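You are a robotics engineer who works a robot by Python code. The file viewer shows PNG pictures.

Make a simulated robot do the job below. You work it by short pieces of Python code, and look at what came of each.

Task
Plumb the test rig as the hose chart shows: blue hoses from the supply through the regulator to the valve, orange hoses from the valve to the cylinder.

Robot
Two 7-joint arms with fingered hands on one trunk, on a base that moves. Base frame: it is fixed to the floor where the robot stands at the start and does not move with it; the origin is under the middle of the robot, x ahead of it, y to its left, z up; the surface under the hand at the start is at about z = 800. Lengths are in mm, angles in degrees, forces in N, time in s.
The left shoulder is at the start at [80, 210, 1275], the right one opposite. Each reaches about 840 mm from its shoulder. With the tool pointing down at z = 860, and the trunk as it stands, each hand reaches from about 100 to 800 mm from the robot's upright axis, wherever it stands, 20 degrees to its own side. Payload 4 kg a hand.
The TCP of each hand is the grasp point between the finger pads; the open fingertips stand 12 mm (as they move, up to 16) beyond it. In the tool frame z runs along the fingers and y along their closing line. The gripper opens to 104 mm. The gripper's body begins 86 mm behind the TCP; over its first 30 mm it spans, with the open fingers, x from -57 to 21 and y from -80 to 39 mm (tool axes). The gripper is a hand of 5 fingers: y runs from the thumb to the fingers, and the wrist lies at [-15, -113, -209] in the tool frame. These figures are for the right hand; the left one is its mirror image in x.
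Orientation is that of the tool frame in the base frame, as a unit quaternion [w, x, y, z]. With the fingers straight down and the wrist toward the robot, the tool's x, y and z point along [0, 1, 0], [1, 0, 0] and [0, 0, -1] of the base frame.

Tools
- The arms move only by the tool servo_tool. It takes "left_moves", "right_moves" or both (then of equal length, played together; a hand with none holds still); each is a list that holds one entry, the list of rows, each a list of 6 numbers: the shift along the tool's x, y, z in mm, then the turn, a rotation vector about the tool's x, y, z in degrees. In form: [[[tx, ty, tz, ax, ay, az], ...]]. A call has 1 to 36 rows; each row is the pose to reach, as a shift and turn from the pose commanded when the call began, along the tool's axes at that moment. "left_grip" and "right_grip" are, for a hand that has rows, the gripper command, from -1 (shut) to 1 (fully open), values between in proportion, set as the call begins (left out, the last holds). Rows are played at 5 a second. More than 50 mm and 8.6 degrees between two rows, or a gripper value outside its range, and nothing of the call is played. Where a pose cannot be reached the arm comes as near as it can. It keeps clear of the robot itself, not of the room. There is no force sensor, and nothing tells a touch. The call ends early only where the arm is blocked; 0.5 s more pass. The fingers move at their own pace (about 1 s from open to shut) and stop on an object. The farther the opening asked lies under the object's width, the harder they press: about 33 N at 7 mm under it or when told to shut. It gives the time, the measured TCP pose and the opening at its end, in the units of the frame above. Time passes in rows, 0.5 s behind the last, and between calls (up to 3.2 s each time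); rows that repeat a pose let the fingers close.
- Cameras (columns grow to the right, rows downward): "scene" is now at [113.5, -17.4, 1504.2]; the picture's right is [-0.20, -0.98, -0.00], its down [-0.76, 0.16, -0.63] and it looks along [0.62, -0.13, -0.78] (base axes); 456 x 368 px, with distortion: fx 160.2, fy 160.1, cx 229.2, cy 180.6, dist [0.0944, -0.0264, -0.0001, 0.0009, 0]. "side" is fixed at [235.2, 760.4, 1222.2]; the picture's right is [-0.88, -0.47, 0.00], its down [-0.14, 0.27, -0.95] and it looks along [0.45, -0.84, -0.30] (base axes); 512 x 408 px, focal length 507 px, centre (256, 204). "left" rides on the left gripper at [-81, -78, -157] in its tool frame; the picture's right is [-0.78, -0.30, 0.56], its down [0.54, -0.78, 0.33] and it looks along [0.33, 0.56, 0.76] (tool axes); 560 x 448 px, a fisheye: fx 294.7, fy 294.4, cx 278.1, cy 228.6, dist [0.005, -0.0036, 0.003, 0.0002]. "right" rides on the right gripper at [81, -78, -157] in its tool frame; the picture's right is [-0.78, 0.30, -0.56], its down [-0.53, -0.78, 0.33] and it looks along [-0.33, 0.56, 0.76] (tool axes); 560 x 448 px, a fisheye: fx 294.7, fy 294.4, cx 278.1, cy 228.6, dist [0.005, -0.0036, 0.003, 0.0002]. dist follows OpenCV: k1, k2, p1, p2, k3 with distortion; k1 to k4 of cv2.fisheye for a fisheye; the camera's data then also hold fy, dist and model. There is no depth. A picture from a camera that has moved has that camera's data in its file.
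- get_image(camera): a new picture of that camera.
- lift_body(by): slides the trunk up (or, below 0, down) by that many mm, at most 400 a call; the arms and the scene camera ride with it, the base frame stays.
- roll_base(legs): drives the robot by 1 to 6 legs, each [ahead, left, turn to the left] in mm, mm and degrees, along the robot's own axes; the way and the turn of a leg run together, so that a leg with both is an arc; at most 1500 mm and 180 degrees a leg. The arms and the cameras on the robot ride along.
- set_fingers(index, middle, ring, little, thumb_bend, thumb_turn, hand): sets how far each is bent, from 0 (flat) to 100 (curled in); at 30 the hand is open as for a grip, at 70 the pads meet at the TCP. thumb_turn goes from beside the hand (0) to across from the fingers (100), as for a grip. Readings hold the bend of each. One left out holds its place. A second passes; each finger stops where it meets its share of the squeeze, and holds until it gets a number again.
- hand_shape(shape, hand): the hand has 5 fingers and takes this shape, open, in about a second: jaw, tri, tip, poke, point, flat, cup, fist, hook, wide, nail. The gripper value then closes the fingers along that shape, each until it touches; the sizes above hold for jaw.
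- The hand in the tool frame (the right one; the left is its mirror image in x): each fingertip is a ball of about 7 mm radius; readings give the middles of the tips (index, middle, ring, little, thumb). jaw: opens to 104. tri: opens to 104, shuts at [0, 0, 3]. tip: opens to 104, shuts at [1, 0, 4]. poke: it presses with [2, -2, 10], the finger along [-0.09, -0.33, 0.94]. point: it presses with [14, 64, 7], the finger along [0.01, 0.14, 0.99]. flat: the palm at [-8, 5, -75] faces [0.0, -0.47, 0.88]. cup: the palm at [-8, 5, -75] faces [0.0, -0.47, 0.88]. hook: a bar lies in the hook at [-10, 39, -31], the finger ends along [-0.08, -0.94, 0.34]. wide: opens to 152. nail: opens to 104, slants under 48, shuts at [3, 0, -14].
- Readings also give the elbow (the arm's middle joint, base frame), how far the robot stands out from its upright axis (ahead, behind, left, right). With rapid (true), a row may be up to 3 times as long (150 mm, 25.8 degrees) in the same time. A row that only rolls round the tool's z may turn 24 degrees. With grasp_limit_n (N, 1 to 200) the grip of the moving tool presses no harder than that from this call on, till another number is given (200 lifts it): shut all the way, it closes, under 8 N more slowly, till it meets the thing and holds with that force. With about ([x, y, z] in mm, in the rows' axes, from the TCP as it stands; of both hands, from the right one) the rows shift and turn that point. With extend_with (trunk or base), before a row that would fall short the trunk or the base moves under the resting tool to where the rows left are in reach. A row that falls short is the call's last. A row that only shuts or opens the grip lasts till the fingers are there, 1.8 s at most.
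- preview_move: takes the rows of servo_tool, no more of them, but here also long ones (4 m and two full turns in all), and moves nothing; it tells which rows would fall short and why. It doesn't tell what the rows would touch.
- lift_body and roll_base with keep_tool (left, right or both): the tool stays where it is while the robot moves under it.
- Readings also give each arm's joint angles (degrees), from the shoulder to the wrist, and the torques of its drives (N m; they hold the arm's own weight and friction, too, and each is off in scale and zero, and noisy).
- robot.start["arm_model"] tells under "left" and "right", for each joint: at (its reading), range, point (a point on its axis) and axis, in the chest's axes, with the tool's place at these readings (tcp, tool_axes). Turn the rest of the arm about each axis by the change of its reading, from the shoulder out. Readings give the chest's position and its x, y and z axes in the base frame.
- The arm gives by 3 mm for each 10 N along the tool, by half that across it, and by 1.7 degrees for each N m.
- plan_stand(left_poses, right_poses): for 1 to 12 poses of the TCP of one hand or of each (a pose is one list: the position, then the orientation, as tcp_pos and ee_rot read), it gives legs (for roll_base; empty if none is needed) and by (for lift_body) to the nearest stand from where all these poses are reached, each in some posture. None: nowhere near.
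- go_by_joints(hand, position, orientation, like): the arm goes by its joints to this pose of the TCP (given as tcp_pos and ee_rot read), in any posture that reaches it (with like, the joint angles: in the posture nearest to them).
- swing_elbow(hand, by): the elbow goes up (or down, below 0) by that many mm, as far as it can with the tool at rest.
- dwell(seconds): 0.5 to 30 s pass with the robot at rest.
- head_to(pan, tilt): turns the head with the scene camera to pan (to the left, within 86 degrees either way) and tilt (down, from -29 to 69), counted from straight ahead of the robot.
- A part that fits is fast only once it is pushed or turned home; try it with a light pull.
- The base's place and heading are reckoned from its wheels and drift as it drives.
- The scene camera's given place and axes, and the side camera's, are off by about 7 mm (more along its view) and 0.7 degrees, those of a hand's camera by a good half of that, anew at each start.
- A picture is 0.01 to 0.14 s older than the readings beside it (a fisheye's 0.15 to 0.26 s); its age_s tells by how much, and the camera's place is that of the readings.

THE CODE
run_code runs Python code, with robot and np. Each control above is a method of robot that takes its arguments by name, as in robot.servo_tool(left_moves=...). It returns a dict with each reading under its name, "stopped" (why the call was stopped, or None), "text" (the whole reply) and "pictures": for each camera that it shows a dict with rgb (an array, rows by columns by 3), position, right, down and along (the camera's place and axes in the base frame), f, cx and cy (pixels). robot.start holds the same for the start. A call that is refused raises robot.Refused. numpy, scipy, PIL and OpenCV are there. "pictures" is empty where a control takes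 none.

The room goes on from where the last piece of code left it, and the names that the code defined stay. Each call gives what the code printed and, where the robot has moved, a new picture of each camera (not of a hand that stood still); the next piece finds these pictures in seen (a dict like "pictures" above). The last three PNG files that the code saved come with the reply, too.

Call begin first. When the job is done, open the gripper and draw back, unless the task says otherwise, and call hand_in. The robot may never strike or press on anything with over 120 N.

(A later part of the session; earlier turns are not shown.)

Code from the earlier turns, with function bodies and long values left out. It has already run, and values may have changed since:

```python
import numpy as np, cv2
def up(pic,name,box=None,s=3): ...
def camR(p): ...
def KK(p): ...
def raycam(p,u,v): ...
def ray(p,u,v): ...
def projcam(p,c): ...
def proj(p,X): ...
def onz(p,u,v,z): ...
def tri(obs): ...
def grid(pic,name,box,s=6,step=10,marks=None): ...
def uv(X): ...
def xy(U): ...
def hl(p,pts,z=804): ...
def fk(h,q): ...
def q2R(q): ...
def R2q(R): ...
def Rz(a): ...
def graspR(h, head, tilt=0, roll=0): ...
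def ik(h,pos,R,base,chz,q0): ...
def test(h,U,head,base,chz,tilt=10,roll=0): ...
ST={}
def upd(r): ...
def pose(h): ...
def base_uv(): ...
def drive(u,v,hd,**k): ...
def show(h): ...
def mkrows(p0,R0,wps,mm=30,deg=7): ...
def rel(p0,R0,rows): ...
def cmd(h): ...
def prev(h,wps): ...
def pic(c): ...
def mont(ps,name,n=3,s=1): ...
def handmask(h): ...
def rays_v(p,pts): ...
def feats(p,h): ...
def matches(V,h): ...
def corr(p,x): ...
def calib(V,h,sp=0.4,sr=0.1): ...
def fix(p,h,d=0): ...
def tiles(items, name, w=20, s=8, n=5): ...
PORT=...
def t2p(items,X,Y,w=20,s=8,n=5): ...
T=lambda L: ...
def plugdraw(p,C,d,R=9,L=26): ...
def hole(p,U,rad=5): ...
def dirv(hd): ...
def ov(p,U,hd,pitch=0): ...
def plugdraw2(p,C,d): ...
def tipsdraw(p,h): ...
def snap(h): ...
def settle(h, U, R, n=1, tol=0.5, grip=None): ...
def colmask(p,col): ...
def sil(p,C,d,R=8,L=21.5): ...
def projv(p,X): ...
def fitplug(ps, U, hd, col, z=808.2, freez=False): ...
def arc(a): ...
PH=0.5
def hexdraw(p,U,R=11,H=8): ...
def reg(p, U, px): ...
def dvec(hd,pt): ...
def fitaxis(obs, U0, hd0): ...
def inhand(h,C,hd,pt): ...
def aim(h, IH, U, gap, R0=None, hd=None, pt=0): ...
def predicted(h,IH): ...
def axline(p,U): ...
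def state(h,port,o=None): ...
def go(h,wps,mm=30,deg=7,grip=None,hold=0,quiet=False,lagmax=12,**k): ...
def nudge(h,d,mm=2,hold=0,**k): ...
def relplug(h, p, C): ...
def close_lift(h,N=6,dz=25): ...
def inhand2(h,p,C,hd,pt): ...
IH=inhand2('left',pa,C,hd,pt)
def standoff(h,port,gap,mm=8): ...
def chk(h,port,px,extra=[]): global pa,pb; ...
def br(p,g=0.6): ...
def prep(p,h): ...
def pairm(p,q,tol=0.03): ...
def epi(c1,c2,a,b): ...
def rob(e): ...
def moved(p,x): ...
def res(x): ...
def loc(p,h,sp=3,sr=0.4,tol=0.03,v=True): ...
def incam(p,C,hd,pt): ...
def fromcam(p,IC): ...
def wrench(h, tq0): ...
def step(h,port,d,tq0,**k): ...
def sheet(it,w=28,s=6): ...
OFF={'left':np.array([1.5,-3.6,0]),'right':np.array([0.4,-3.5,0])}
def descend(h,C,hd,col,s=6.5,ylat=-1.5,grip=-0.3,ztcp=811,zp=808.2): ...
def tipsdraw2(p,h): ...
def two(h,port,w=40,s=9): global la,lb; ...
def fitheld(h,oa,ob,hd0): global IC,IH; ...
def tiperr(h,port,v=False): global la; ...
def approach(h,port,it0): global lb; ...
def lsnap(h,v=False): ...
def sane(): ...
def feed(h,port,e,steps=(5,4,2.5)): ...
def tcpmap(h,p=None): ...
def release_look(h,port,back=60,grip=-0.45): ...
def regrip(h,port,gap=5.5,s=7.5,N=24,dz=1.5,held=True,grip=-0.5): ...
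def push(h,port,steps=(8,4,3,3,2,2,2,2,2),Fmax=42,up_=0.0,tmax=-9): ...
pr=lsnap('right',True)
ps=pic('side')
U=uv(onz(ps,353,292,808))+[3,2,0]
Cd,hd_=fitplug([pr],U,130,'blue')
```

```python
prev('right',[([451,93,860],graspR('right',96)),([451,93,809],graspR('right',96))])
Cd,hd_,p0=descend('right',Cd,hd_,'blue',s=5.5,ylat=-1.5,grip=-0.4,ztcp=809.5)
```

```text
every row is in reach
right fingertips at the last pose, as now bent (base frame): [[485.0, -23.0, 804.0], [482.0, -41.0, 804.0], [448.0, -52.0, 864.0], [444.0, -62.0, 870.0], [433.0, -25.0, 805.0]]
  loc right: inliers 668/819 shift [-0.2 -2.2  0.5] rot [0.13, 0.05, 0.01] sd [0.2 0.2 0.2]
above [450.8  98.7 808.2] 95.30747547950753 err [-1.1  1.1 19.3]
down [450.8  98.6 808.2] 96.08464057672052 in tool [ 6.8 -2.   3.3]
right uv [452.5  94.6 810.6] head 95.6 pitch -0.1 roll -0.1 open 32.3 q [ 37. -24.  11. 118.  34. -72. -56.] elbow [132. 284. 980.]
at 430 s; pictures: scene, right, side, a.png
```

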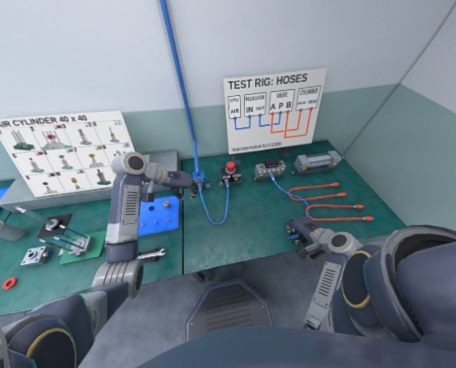

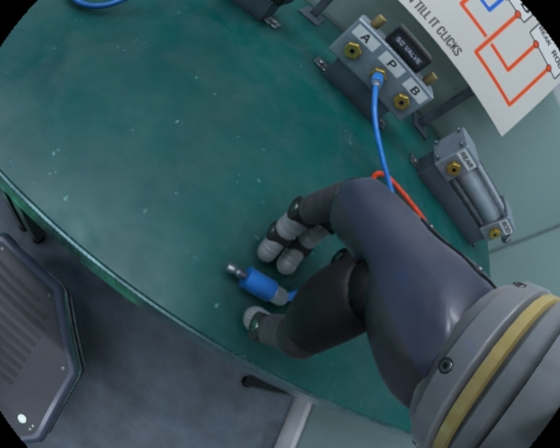

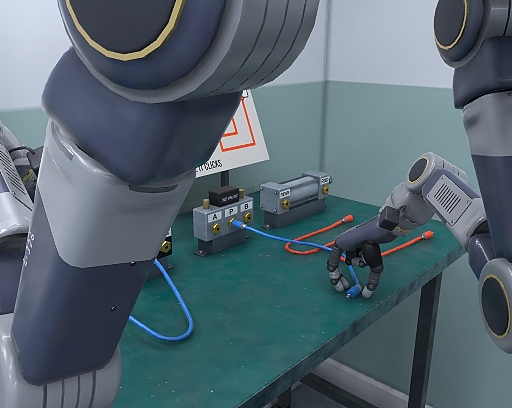

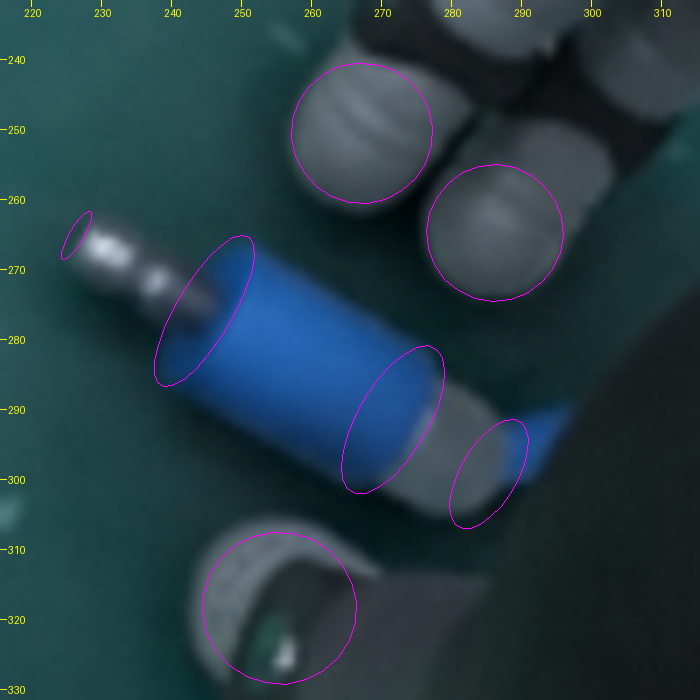

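```python
nudge('right',dirv(96)*1.2)
close_lift('right',N=10,dz=22)
V=[];it=[]
for U,hd in [([500,150,832],90),([560,215,835],70),([620,260,840],50)]:
    go('right',[(U,graspR('right',hd))],mm=10,deg=4,quiet=True); q=snap('right'); it.append((q,(259,280),[])); V.append(pic('side')); print([ST['right_fingertips'][i] for i in (0,1,4)],ST['right_opening'])
    if ST['right_opening']<3: break
mont(V,'b.png'); tiles(it,'c.png',w=40,s=6)
```

```text
[[8.8, 5.7, 4.3], [-8.7, 6.9, 4.0], [0.0, -18.4, 4.0]] 5.5
[[9.6, 6.2, 3.6], [-7.5, 8.3, 4.1], [-0.4, -17.0, 3.0]] 6.0
[[9.6, 6.2, 3.6], [-8.3, 7.6, 5.6], [0.3, -16.8, 3.8]] 5.0
[[9.6, 6.2, 3.6], [-7.9, 6.5, 3.1], [0.3, -16.8, 3.8]] 4.4
[[9.6, 6.2, 3.6], [-7.9, 6.5, 3.1], [0.3, -16.8, 3.8]] 4.1
at 443 s; pictures: scene, right, side, a.png, b.png, c.png
```

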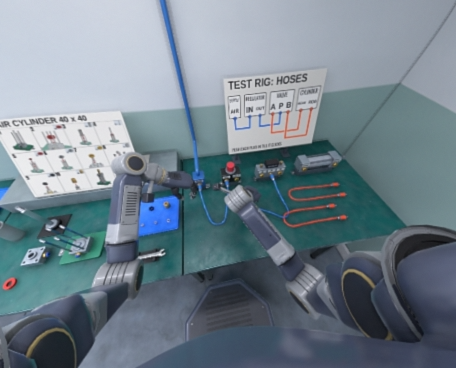

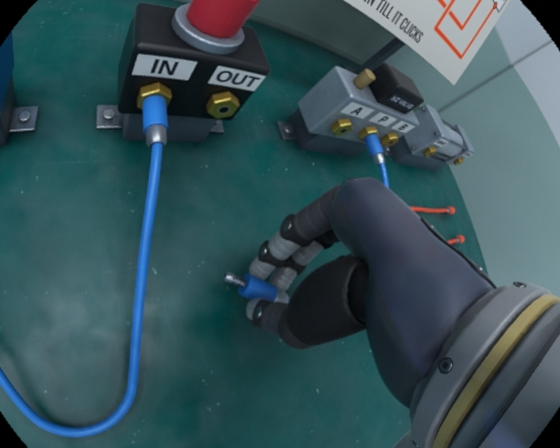

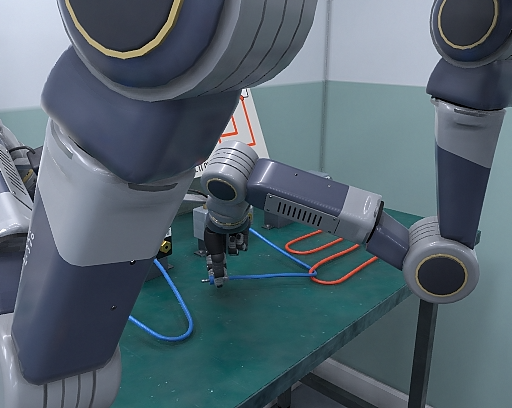

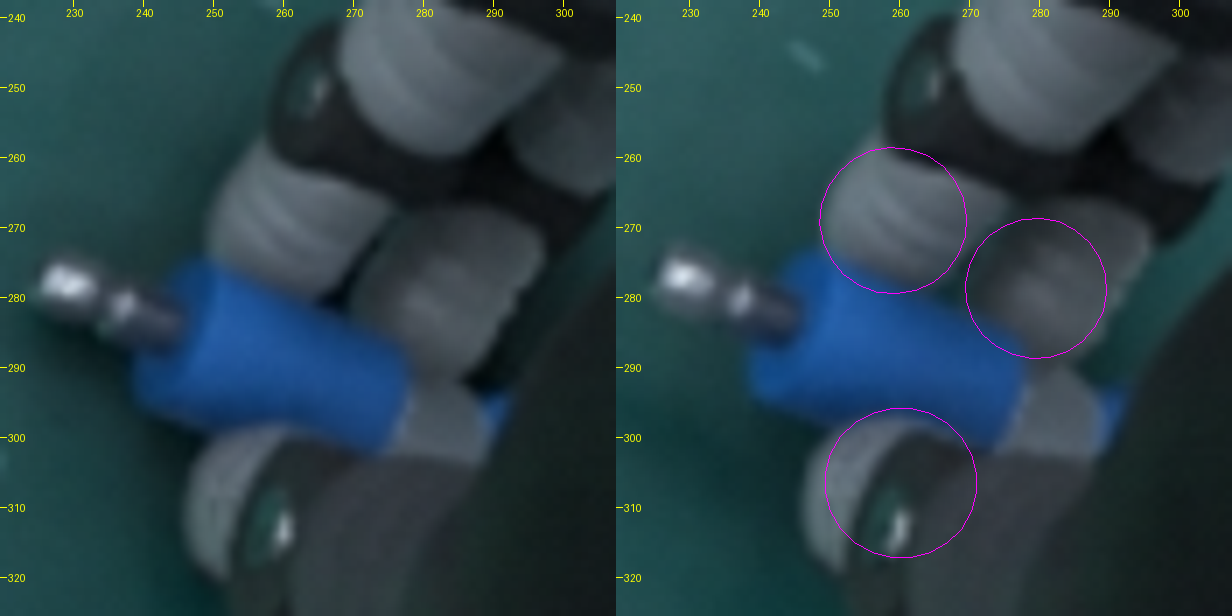

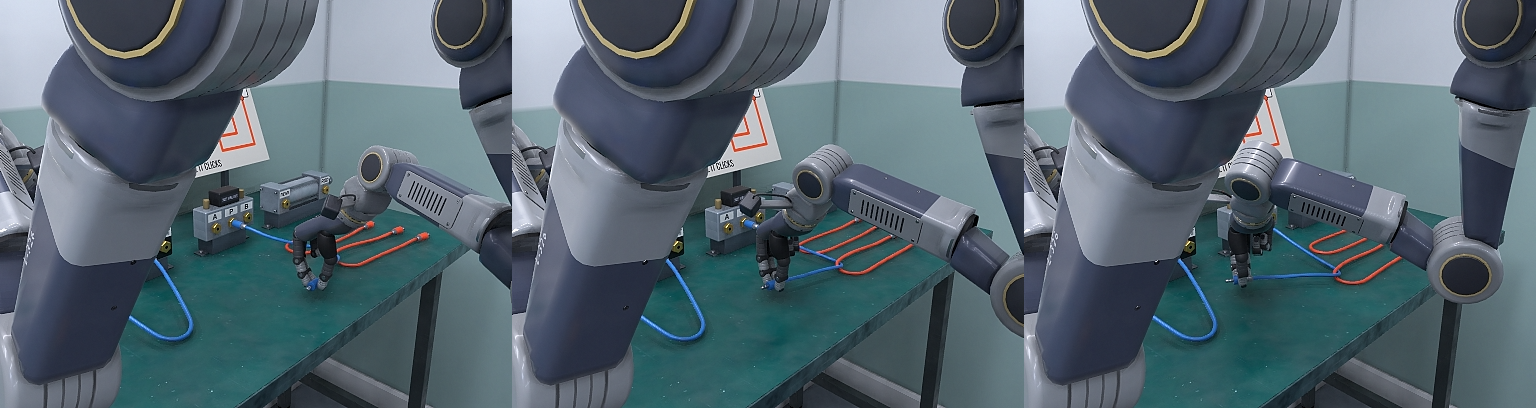

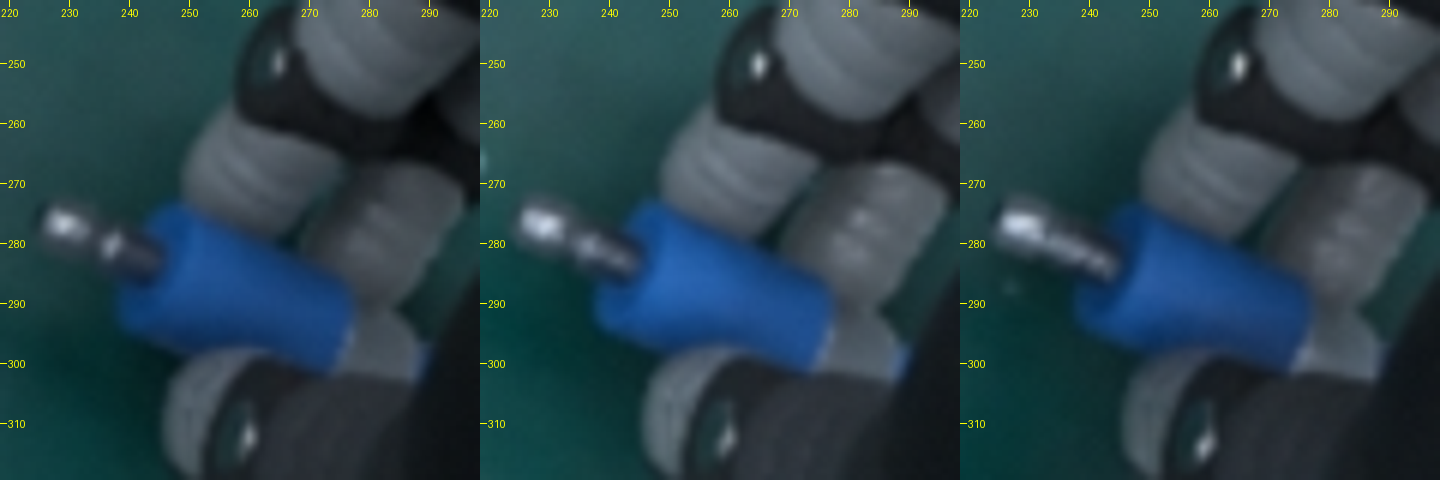

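```python
go('left',[([620,620,950],graspR('left',-170))],quiet=True)
go('right',[([640,300,875],graspR('right',52)),([660,345,882],graspR('right',55))],mm=10,deg=4,quiet=True); it=[(snap('right'),(259,280),[])]
go('right',[([662,282,864],graspR('right',14))],mm=10,deg=4); it.append((snap('right'),(259,280),[])); tiles(it,'c.png',w=40,s=6)
go('left',[([640,500,930],graspR('left',-170)),([645,480,878],graspR('left',-170))],mm=25,quiet=True)
two('right','OUT')
```

```text
right uv [659.  283.3 864.2] head 14.2 pitch 0.1 roll -0.0 open 4.1 q [  -9.   33.  -29.   75.  -22. -115.  101.] elbow [390. 209. 986.]
   lag [-3.   1.3  0.2] [-0.  -0.1  0.2]
  loc right: inliers 92/192 shift [-0.3  0.3  0.1] rot [-0.07, 0.08, 0.07] sd [0.3 0.2 0.2]
  loc left: inliers 212/316 shift [ 0.8 -2.5  0.7] rot [0.09, 0.34, -0.2] sd [0.1 0.3 0.1]
[[9.6, 6.2, 3.6], [-7.9, 6.5, 3.1], [0.0, -17.3, 4.4]] 4.7
at 454 s; pictures: scene, right, left, side, c.png, a.png
```

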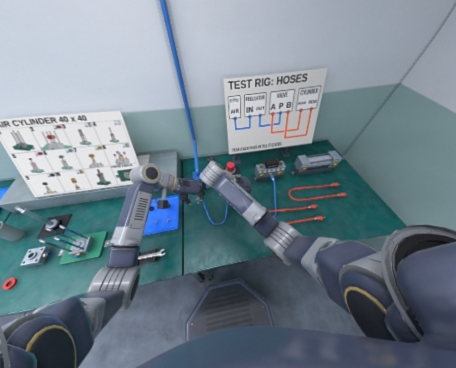

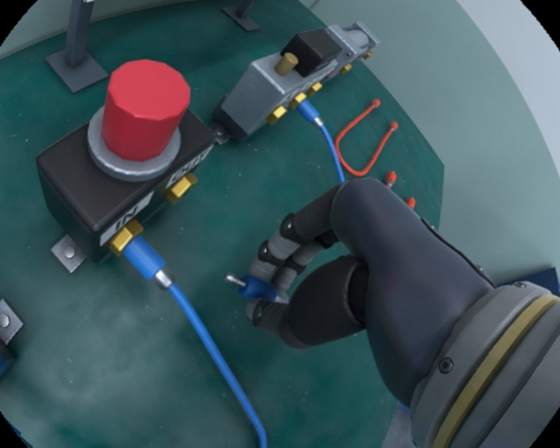

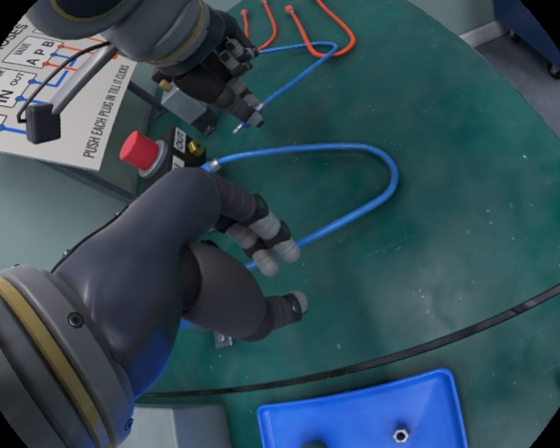

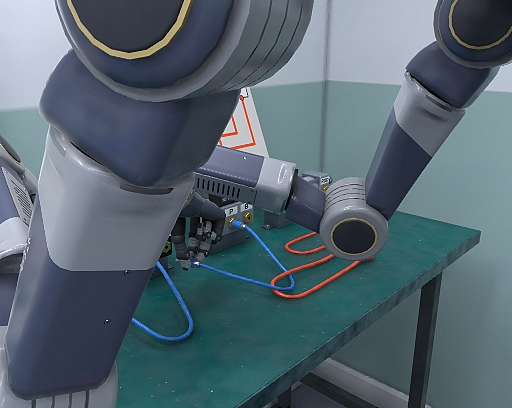

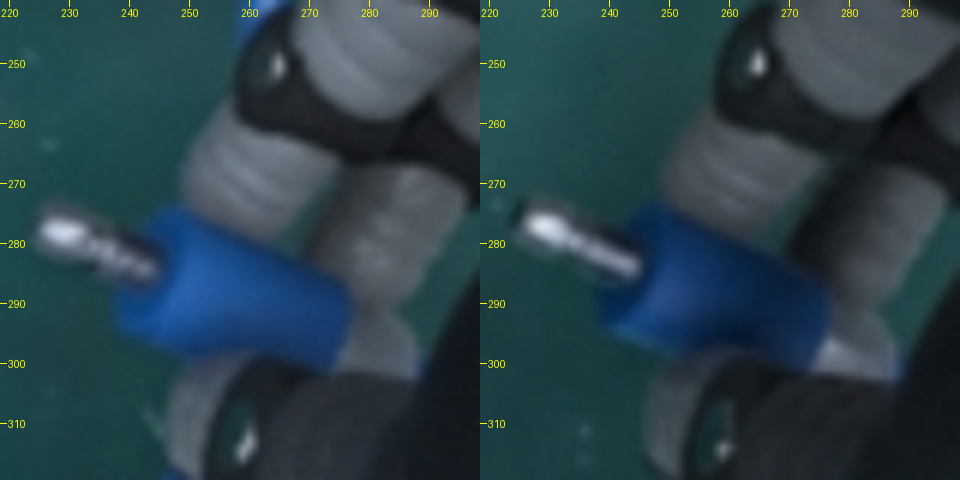

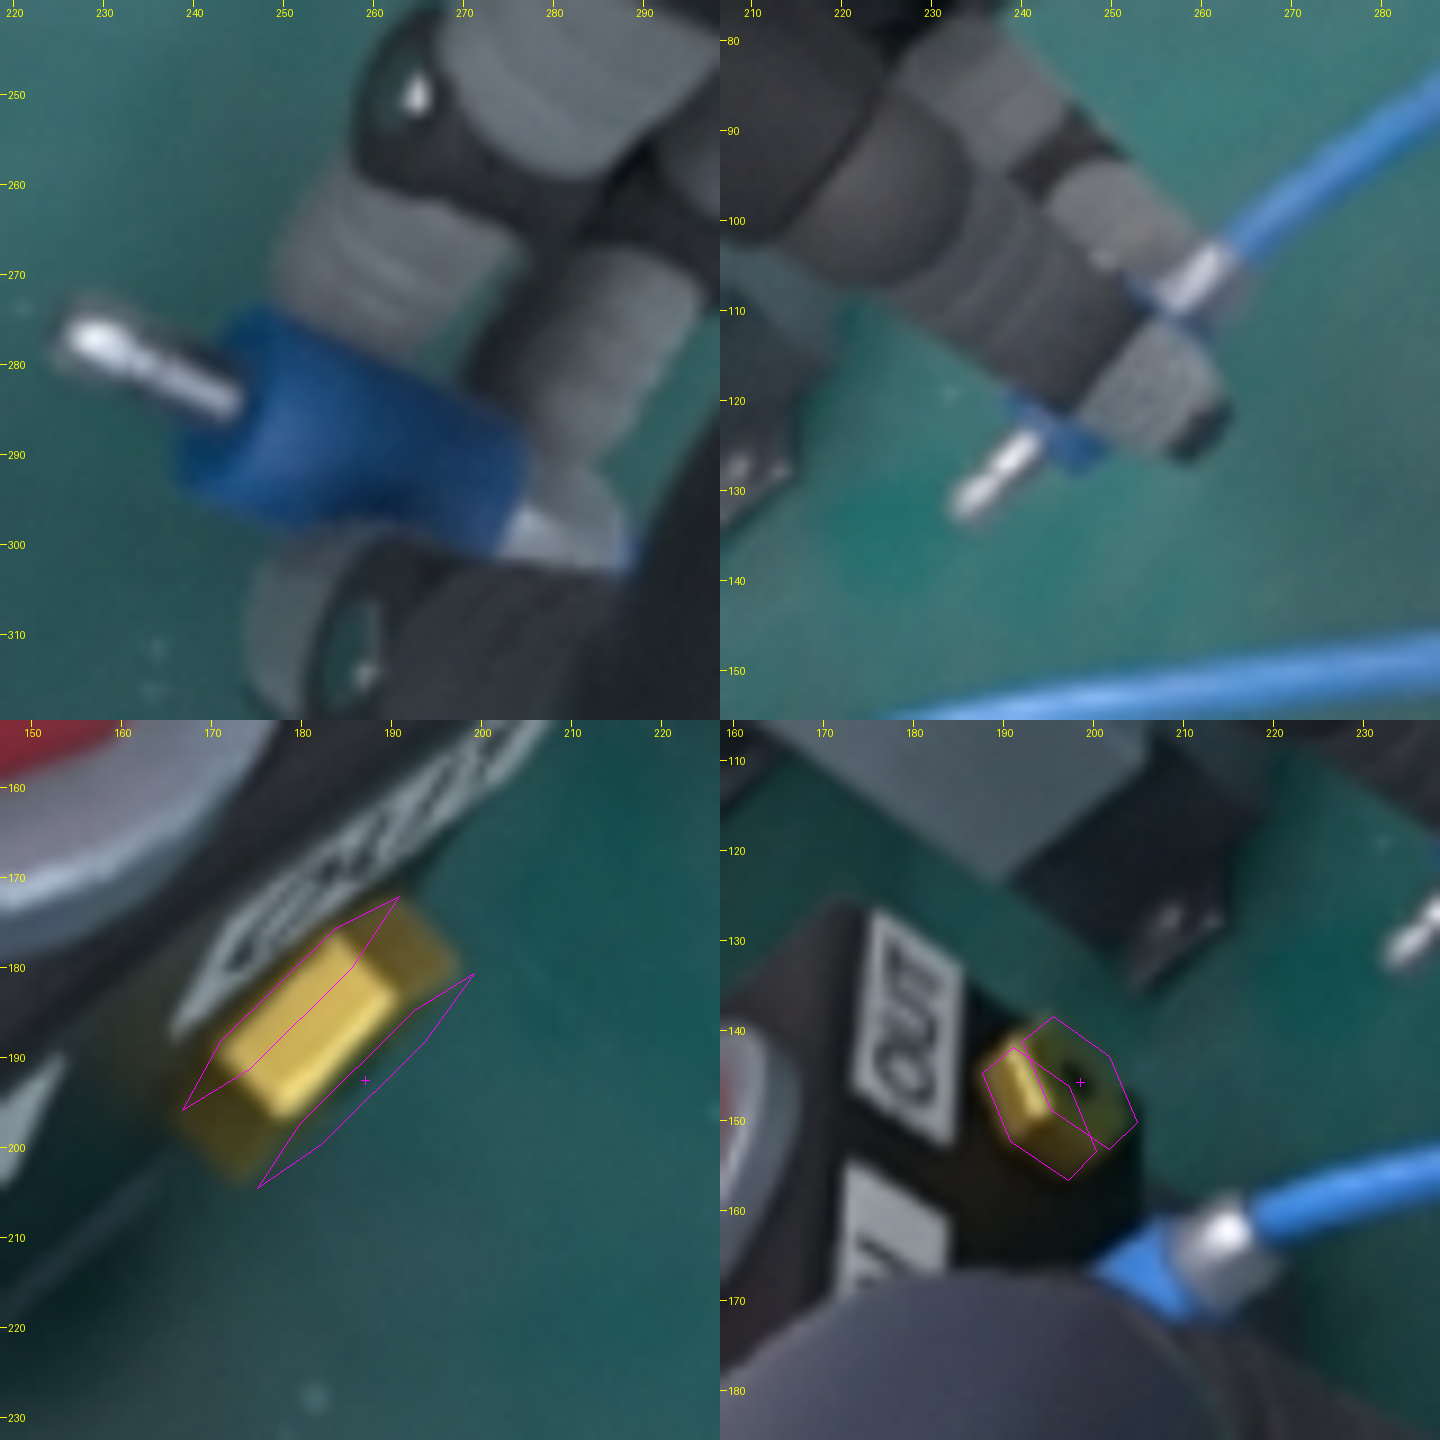

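```python
it0=fitheld('right',[(228.8,276.8),(244.3,284.5),(286.8,301.5)],[(235,131),(243.3,123.5),(264,103)],15); sane()
prev('right',[aim('right',IH,PORT['OUT'],30),aim('right',IH,PORT['OUT'],10),aim('right',IH,PORT['OUT'],-14),(PORT['OUT']+[-22,-2,2],graspR('right',0)),(PORT['OUT']+[8,-2,2],graspR('right',0))])
```

```text
C [665.1 287.6 859.5] head 21.0 pitch 0.5 res [-0.7  0.2  0.3 -0.6  0.   0.2  0.6  0.6  0.9 -0.1  0.1 -0.1]
in tool [ 5.1 -5.9  3.1] [ 99.3 -12.1  -1. ]
every row is in reach
right fingertips at the last pose, as now bent (base frame): [[801.0, 57.0, 857.0], [785.0, 61.0, 857.0], [771.0, 76.0, 927.0], [760.0, 80.0, 932.0], [799.0, 82.0, 857.0]]
at 454 s; pictures: scene, side
```

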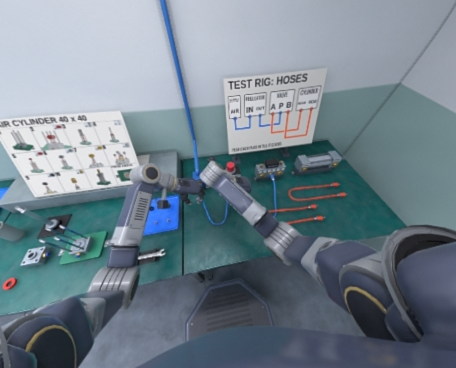

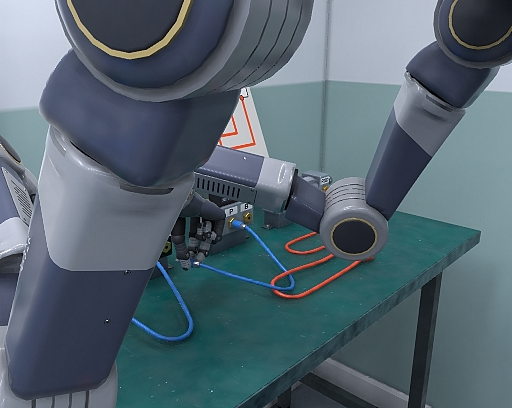

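```python
PORT['OUT']=np.array([742.4,273.5,859.7]); e=approach('right','OUT',it0)
```

```text
loc right: inliers 65/160 shift [-0.9  1.3  0.6] rot [-0.02, -0.17, 0.1] sd [0.2 0.2 0.2]
tip-port [-17.    1.9   0.1] head 0.9 pitch 0.2
  loc right: inliers 77/189 shift [-0.7  0.1  0. ] rot [0.06, -0.01, -0.03] sd [0.3 0.2 0.2]
tip-port [-8.7 -1.7 -0.7] head 0.8 pitch -0.0
right uv [701.6 267.3 863.6] head -6.2 pitch -0.5 roll -0.0 open 4.8 q [ -22.   44.    0.   52.  -35. -112.  109.] elbow [ 426.  275. 1018.]
at 460 s; pictures: scene, right, side, a.png
```

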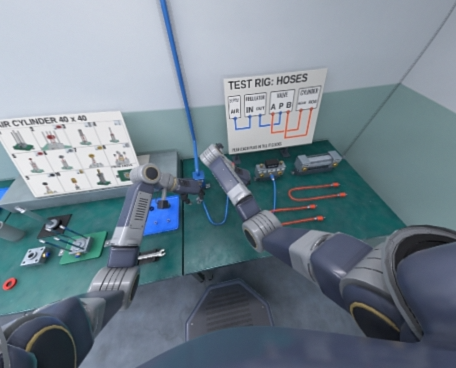

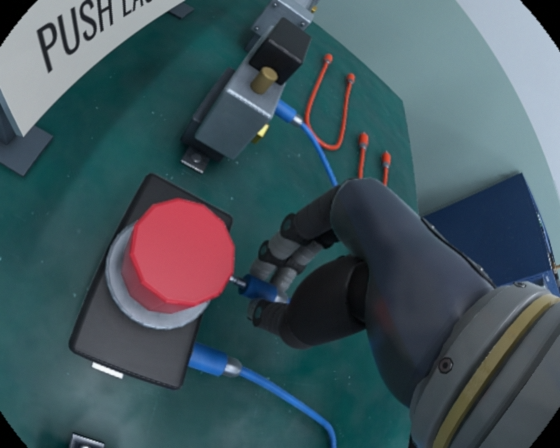

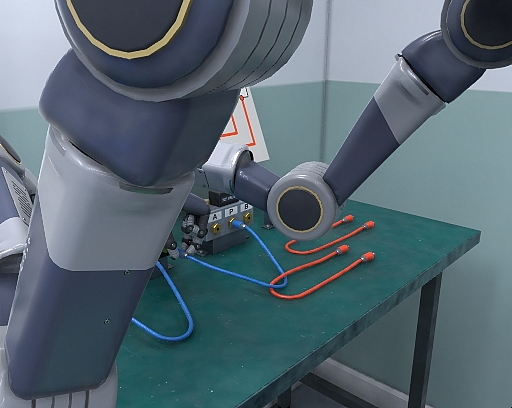

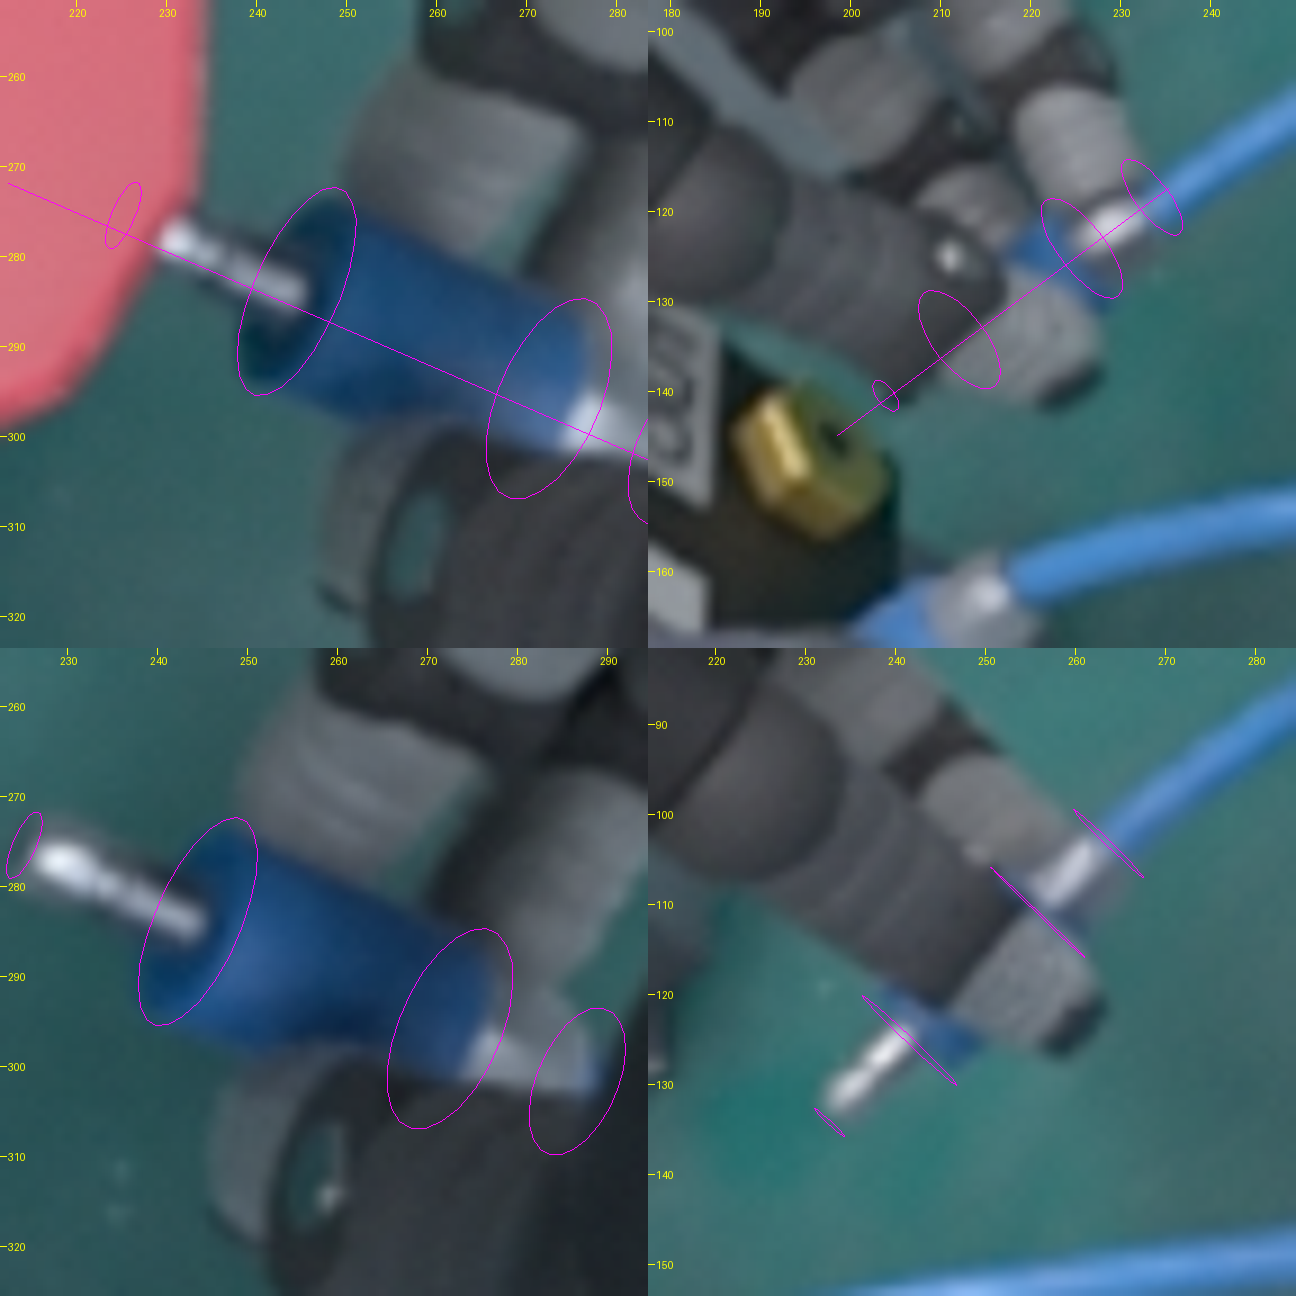

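```python
nudge('right',[4,0.7,0.4]); e=tiperr('right','OUT')
e2=e.copy(); e2[1:]*=0.6
feed('right','OUT',e2)
```

```text
tip-port [-5.5 -0.3  0.1] head 0.9 pitch 0.0
tip-port [-0.4  0.5 -0.4] head 0.8 pitch 0.0
     F [ 0.1 -0.1  0. ] lag [-0.8  0.5 -0.7] open 4.8
tip-port [3.6 0.9 0.1] head 0.8 pitch -0.0
     F [1.5 0.5 0.5] lag [-1.8  1.4 -1.2] open 4.8
tip-port [ 5.9 -0.3 -0.7] head 0.8 pitch -0.3
     F [5.2 0.9 0.4] lag [-2.6  0.4 -0.8] open 4.7
tip-port [ 9.  -0.  -0.6] head 0.7 pitch -0.3
     F [ 5.7  0.6 -0.5] lag [-3.   0.3 -1. ] open 4.9
at 467 s; pictures: scene, right, side, a.png
```

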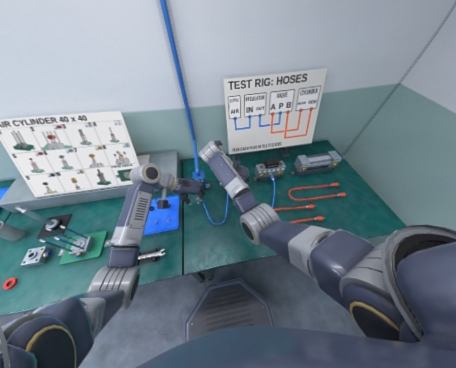

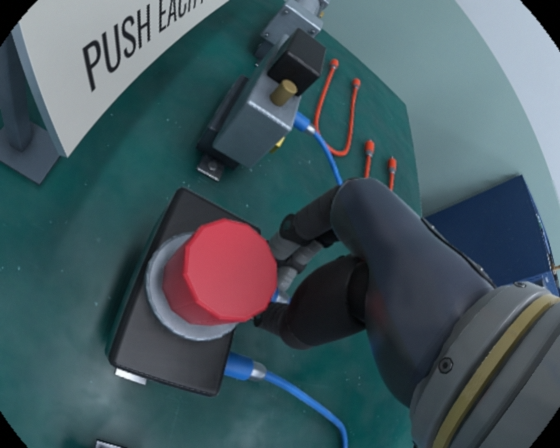

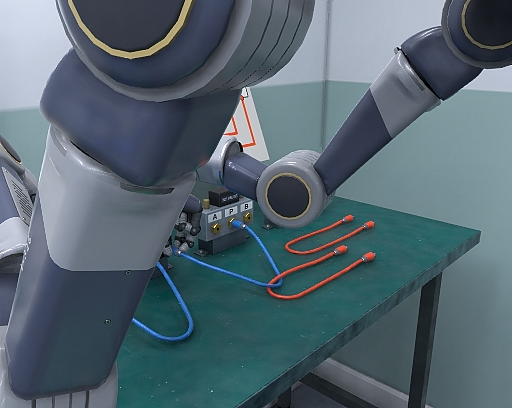

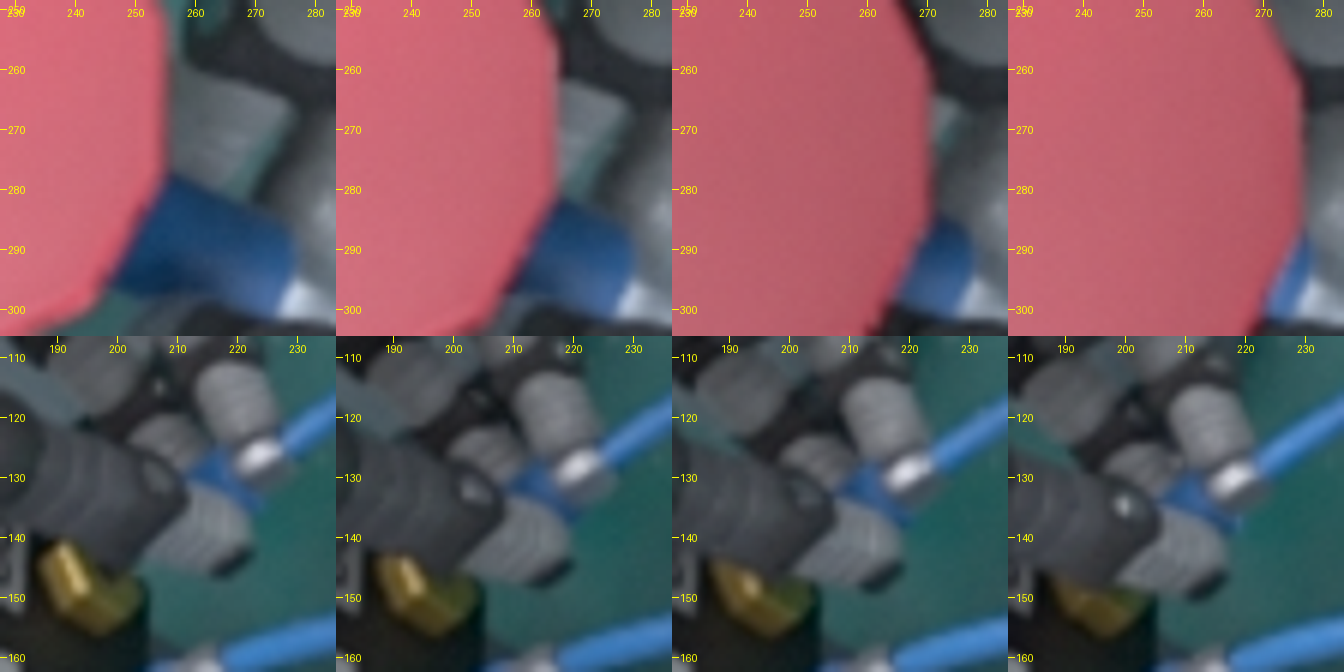

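```python
regrip('right','OUT',gap=5.5); tq0=push('right','OUT',steps=(8,4,3,3,3,2,2,2),Fmax=27,up_=0.05)
```

```text
regrip err [0.7 0.6 1.5]
regrip err [-0.9 -0.4 -0.8]
[[8.8, 11.1, 4.1], [-9.1, 11.4, 3.2], [-0.3, -12.2, 3.0]] 7.8
d 8 tcp-port [-21.9  -3.1   0.4] F [13.1 -0.3 -0.3] lag [-8.  -0.5 -1.8] [[8.6, 9.8, 3.9], [-11.4, 10.5, 3.3], [-2.6, -11.4, 3.1]]
d 4 tcp-port [-20.9  -3.9  -0. ] F [20.7  2.2 -0.2] lag [-10.7  -0.8  -2.9] [[11.2, 10.6, 3.9], [-8.6, 11.3, 3.8], [-4.1, -11.5, 3.0]]
d 3 tcp-port [-21.1  -3.8  -0.5] F [24.4  3.1 -1. ] lag [-11.7  -0.   -2.3] [[10.8, 8.9, 4.4], [-8.6, 11.3, 3.8], [-3.8, -11.8, 2.5]]
d 3 tcp-port [-19.   -4.3  -0.1] F [28.1  2.3 -1.3] lag [-14.9  -0.9  -3.1] [[10.7, 8.7, 2.8], [-8.6, 11.3, 3.8], [-4.6, -12.1, 2.5]]
limit
at 480 s; pictures: scene, right, side, a.png
```

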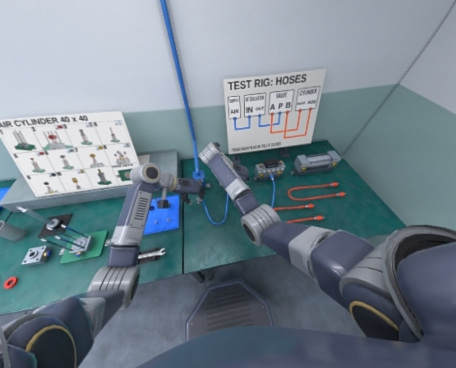

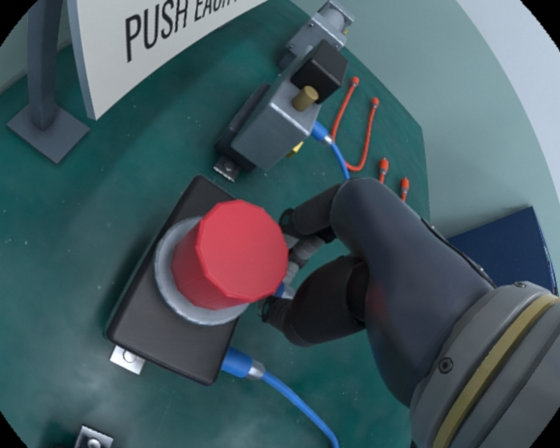

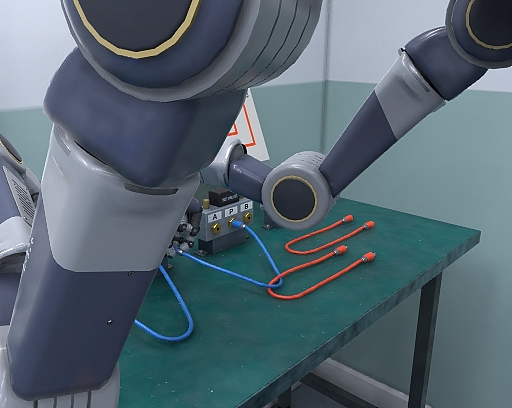

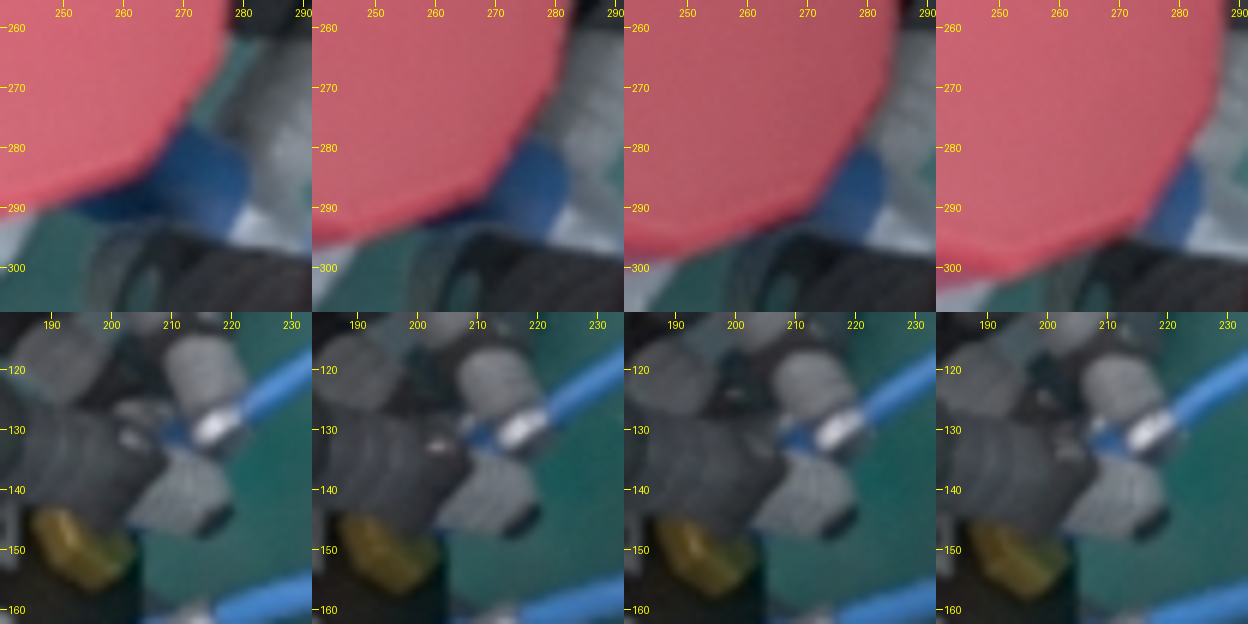

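```python
def more(h,port,steps,tq0,Fmax=42,tmax=-9):
    o='right' if h=='left' else 'left'; it=[]; last=None
    for d in steps:
        nudge(h,d,mm=3); t,p=tcpmap(h); F=wrench(h,tq0); q=fix(pic(o),o)
        print('d',d,'tcp-port',t-PORT[port],'F',F,'lag',uv(pose(h)[0]-cmd(h)[0]),[ST[h+'_fingertips'][i] for i in (0,1,4)])
        it+=[(br(p,.75),(290,280) if h=='left' else (266,282),[]),(br(q,.75),proj(q,xy(PORT[port]-[20,0,0])),[])]
        if F[0]>Fmax or ST[h+'_opening']<2 or (t-PORT[port])[0]>tmax: print('limit'); break
    sheet(it[-10:],w=26,s=6)
more('right','OUT',[[2,1,1],[2,1,0.5],[2,0,0]],tq0,Fmax=38,tmax=-13)
```

```text
d [2, 1, 1] tcp-port [-14.8  -3.4  -0.5] F [22.3  3.5  0.8] lag [-11.   -2.2  -4.4] [[11.7, 8.2, 2.6], [-8.0, 12.7, 3.9], [-9.3, -11.0, 2.3]]
d [2, 1, 0.5] tcp-port [-14.1  -3.1  -0.5] F [24.5  5.3  2. ] lag [-12.7  -3.   -4.7] [[11.7, 8.2, 2.6], [-8.0, 12.7, 3.9], [-9.3, -11.0, 2.3]]
d [2, 0, 0] tcp-port [-13.7  -3.3  -0.4] F [26.6  5.7  3.8] lag [-15.3  -1.9  -5.4] [[11.7, 8.2, 2.6], [-8.0, 12.7, 3.9], [-9.8, -10.8, 1.2]]
at 483 s; pictures: scene, right, side, a.png
```

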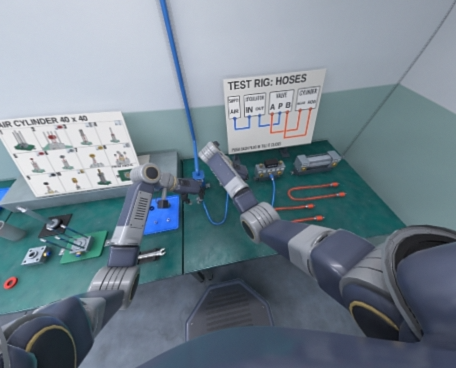

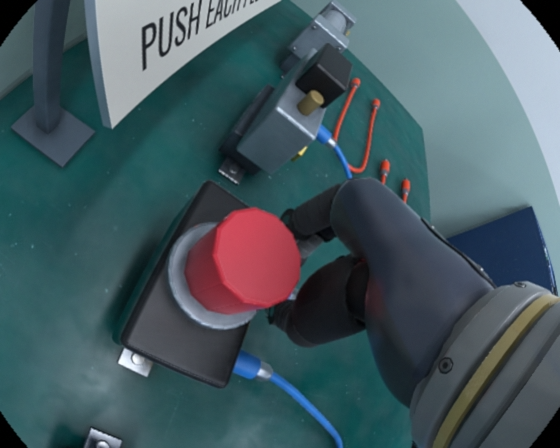

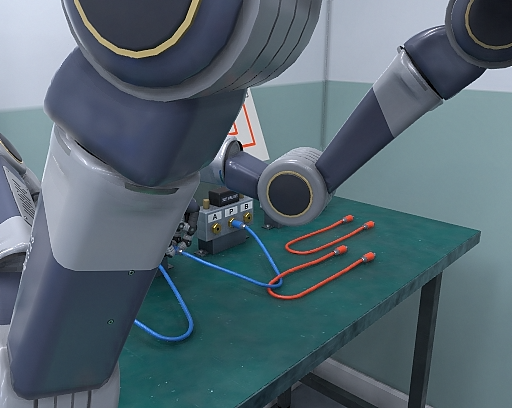

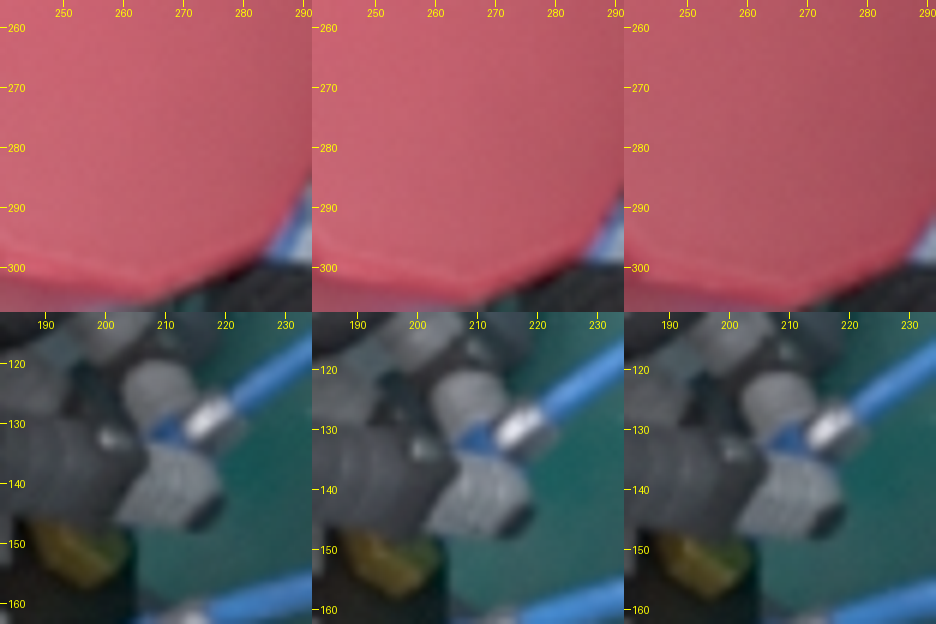

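```python
p=release_look('right','OUT',66)
```

```text
loc right: inliers 110/205 shift [-0.1  0.7 -1.2] rot [-0.0, 0.17, 0.09] sd [0.2 0.1 0.1]
at 489 s; pictures: scene, right, side, a.png
```

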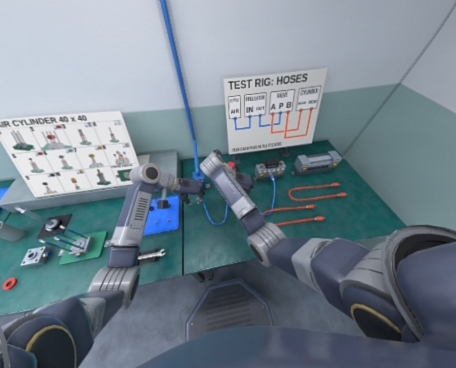

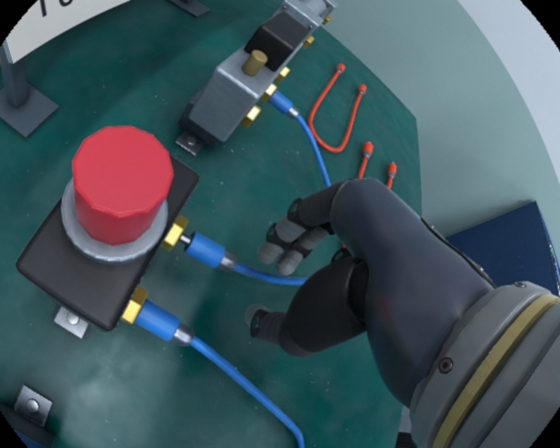

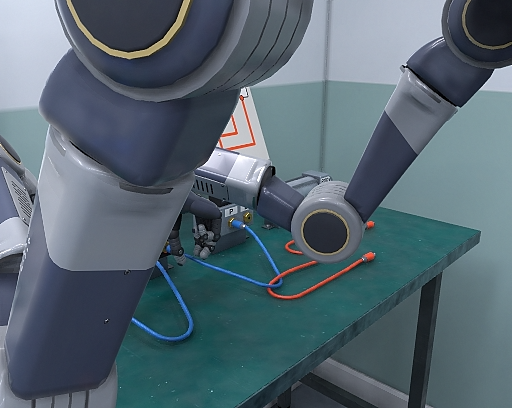

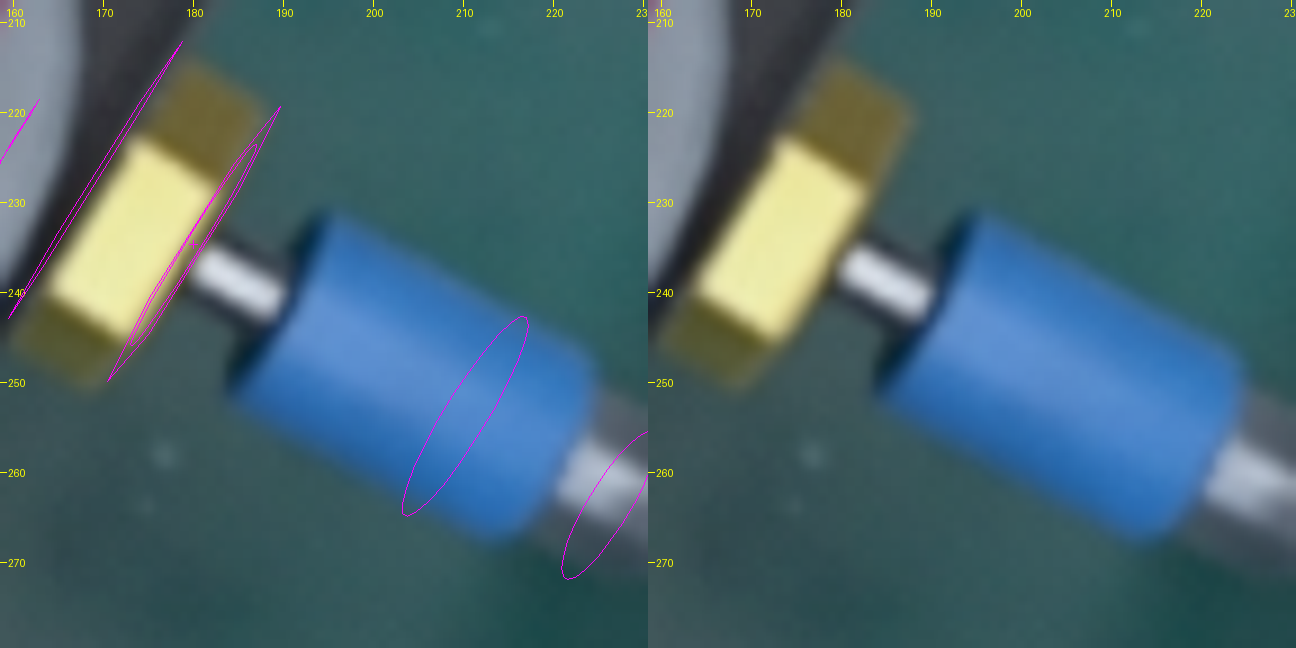

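```python
PORT['OUT']=np.array([742.4,274.0,859.7])
def wiggle(h,port,adv,tq0,rad=2.5,turns=2,n=6):
    p,R=cmd(h); U=uv(p); w=[]
    for i in range(1,turns*n+1):
        a=2*np.pi*i/n; w.append((U+[adv*min(1,i/(0.6*turns*n)),rad*np.sin(a),rad*np.cos(a)],R))
    w.append((U+[adv,0,0],R))
    go(h,w,mm=10,quiet=True,lagmax=30)
    t,p=tcpmap(h); F=wrench(h,tq0); o='right' if h=='left' else 'left'; q=fix(pic(o),o)
    print('wiggle',adv,'tcp-port',t-PORT[port],'F',F,'lag',uv(pose(h)[0]-cmd(h)[0]),[ST[h+'_fingertips'][i] for i in (0,1,4)])
    return [(br(p,.75),(290,280) if h=='left' else (266,282),[]),(br(q,.75),proj(q,xy(PORT[port]-[20,0,0])),[])]
regrip('right','OUT',gap=7,s=6,N=16,dz=2.2,held=False); tq0=np.array(ST['right_joint torques'])
it=[]
for adv in (8,5,4): it+=wiggle('right','OUT',adv,tq0)
sheet(it,w=26,s=7)
```

```text
regrip err [ 0.3 -0.1  1.1]
[[8.8, 11.6, 3.9], [-8.3, 10.0, 4.3], [0.3, -12.8, 3.4]] 7.9
wiggle 8 tcp-port [-21.3  -3.    2.6] F [12.2  0.8 -2.2] lag [-7.2 -0.1 -1.1] [[9.5, 9.5, 4.1], [-9.3, 9.4, 3.8], [-0.9, -13.2, 2.3]]
wiggle 5 tcp-port [-16.5  -3.2   2.9] F [13.   2.1 -2.6] lag [-6.5  0.6 -1.4] [[7.4, 9.9, 2.9], [-9.0, 11.0, 3.7], [-5.3, -13.2, 1.8]]
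wiggle 4 tcp-port [-13.7  -3.1   3.4] F [15.3  2.2 -2.7] lag [-8.1 -0.7 -0.6] [[7.4, 9.9, 2.9], [-9.1, 10.0, 3.6], [-7.2, -13.2, 2.6]]
at 505 s; pictures: scene, right, side, a.png
```

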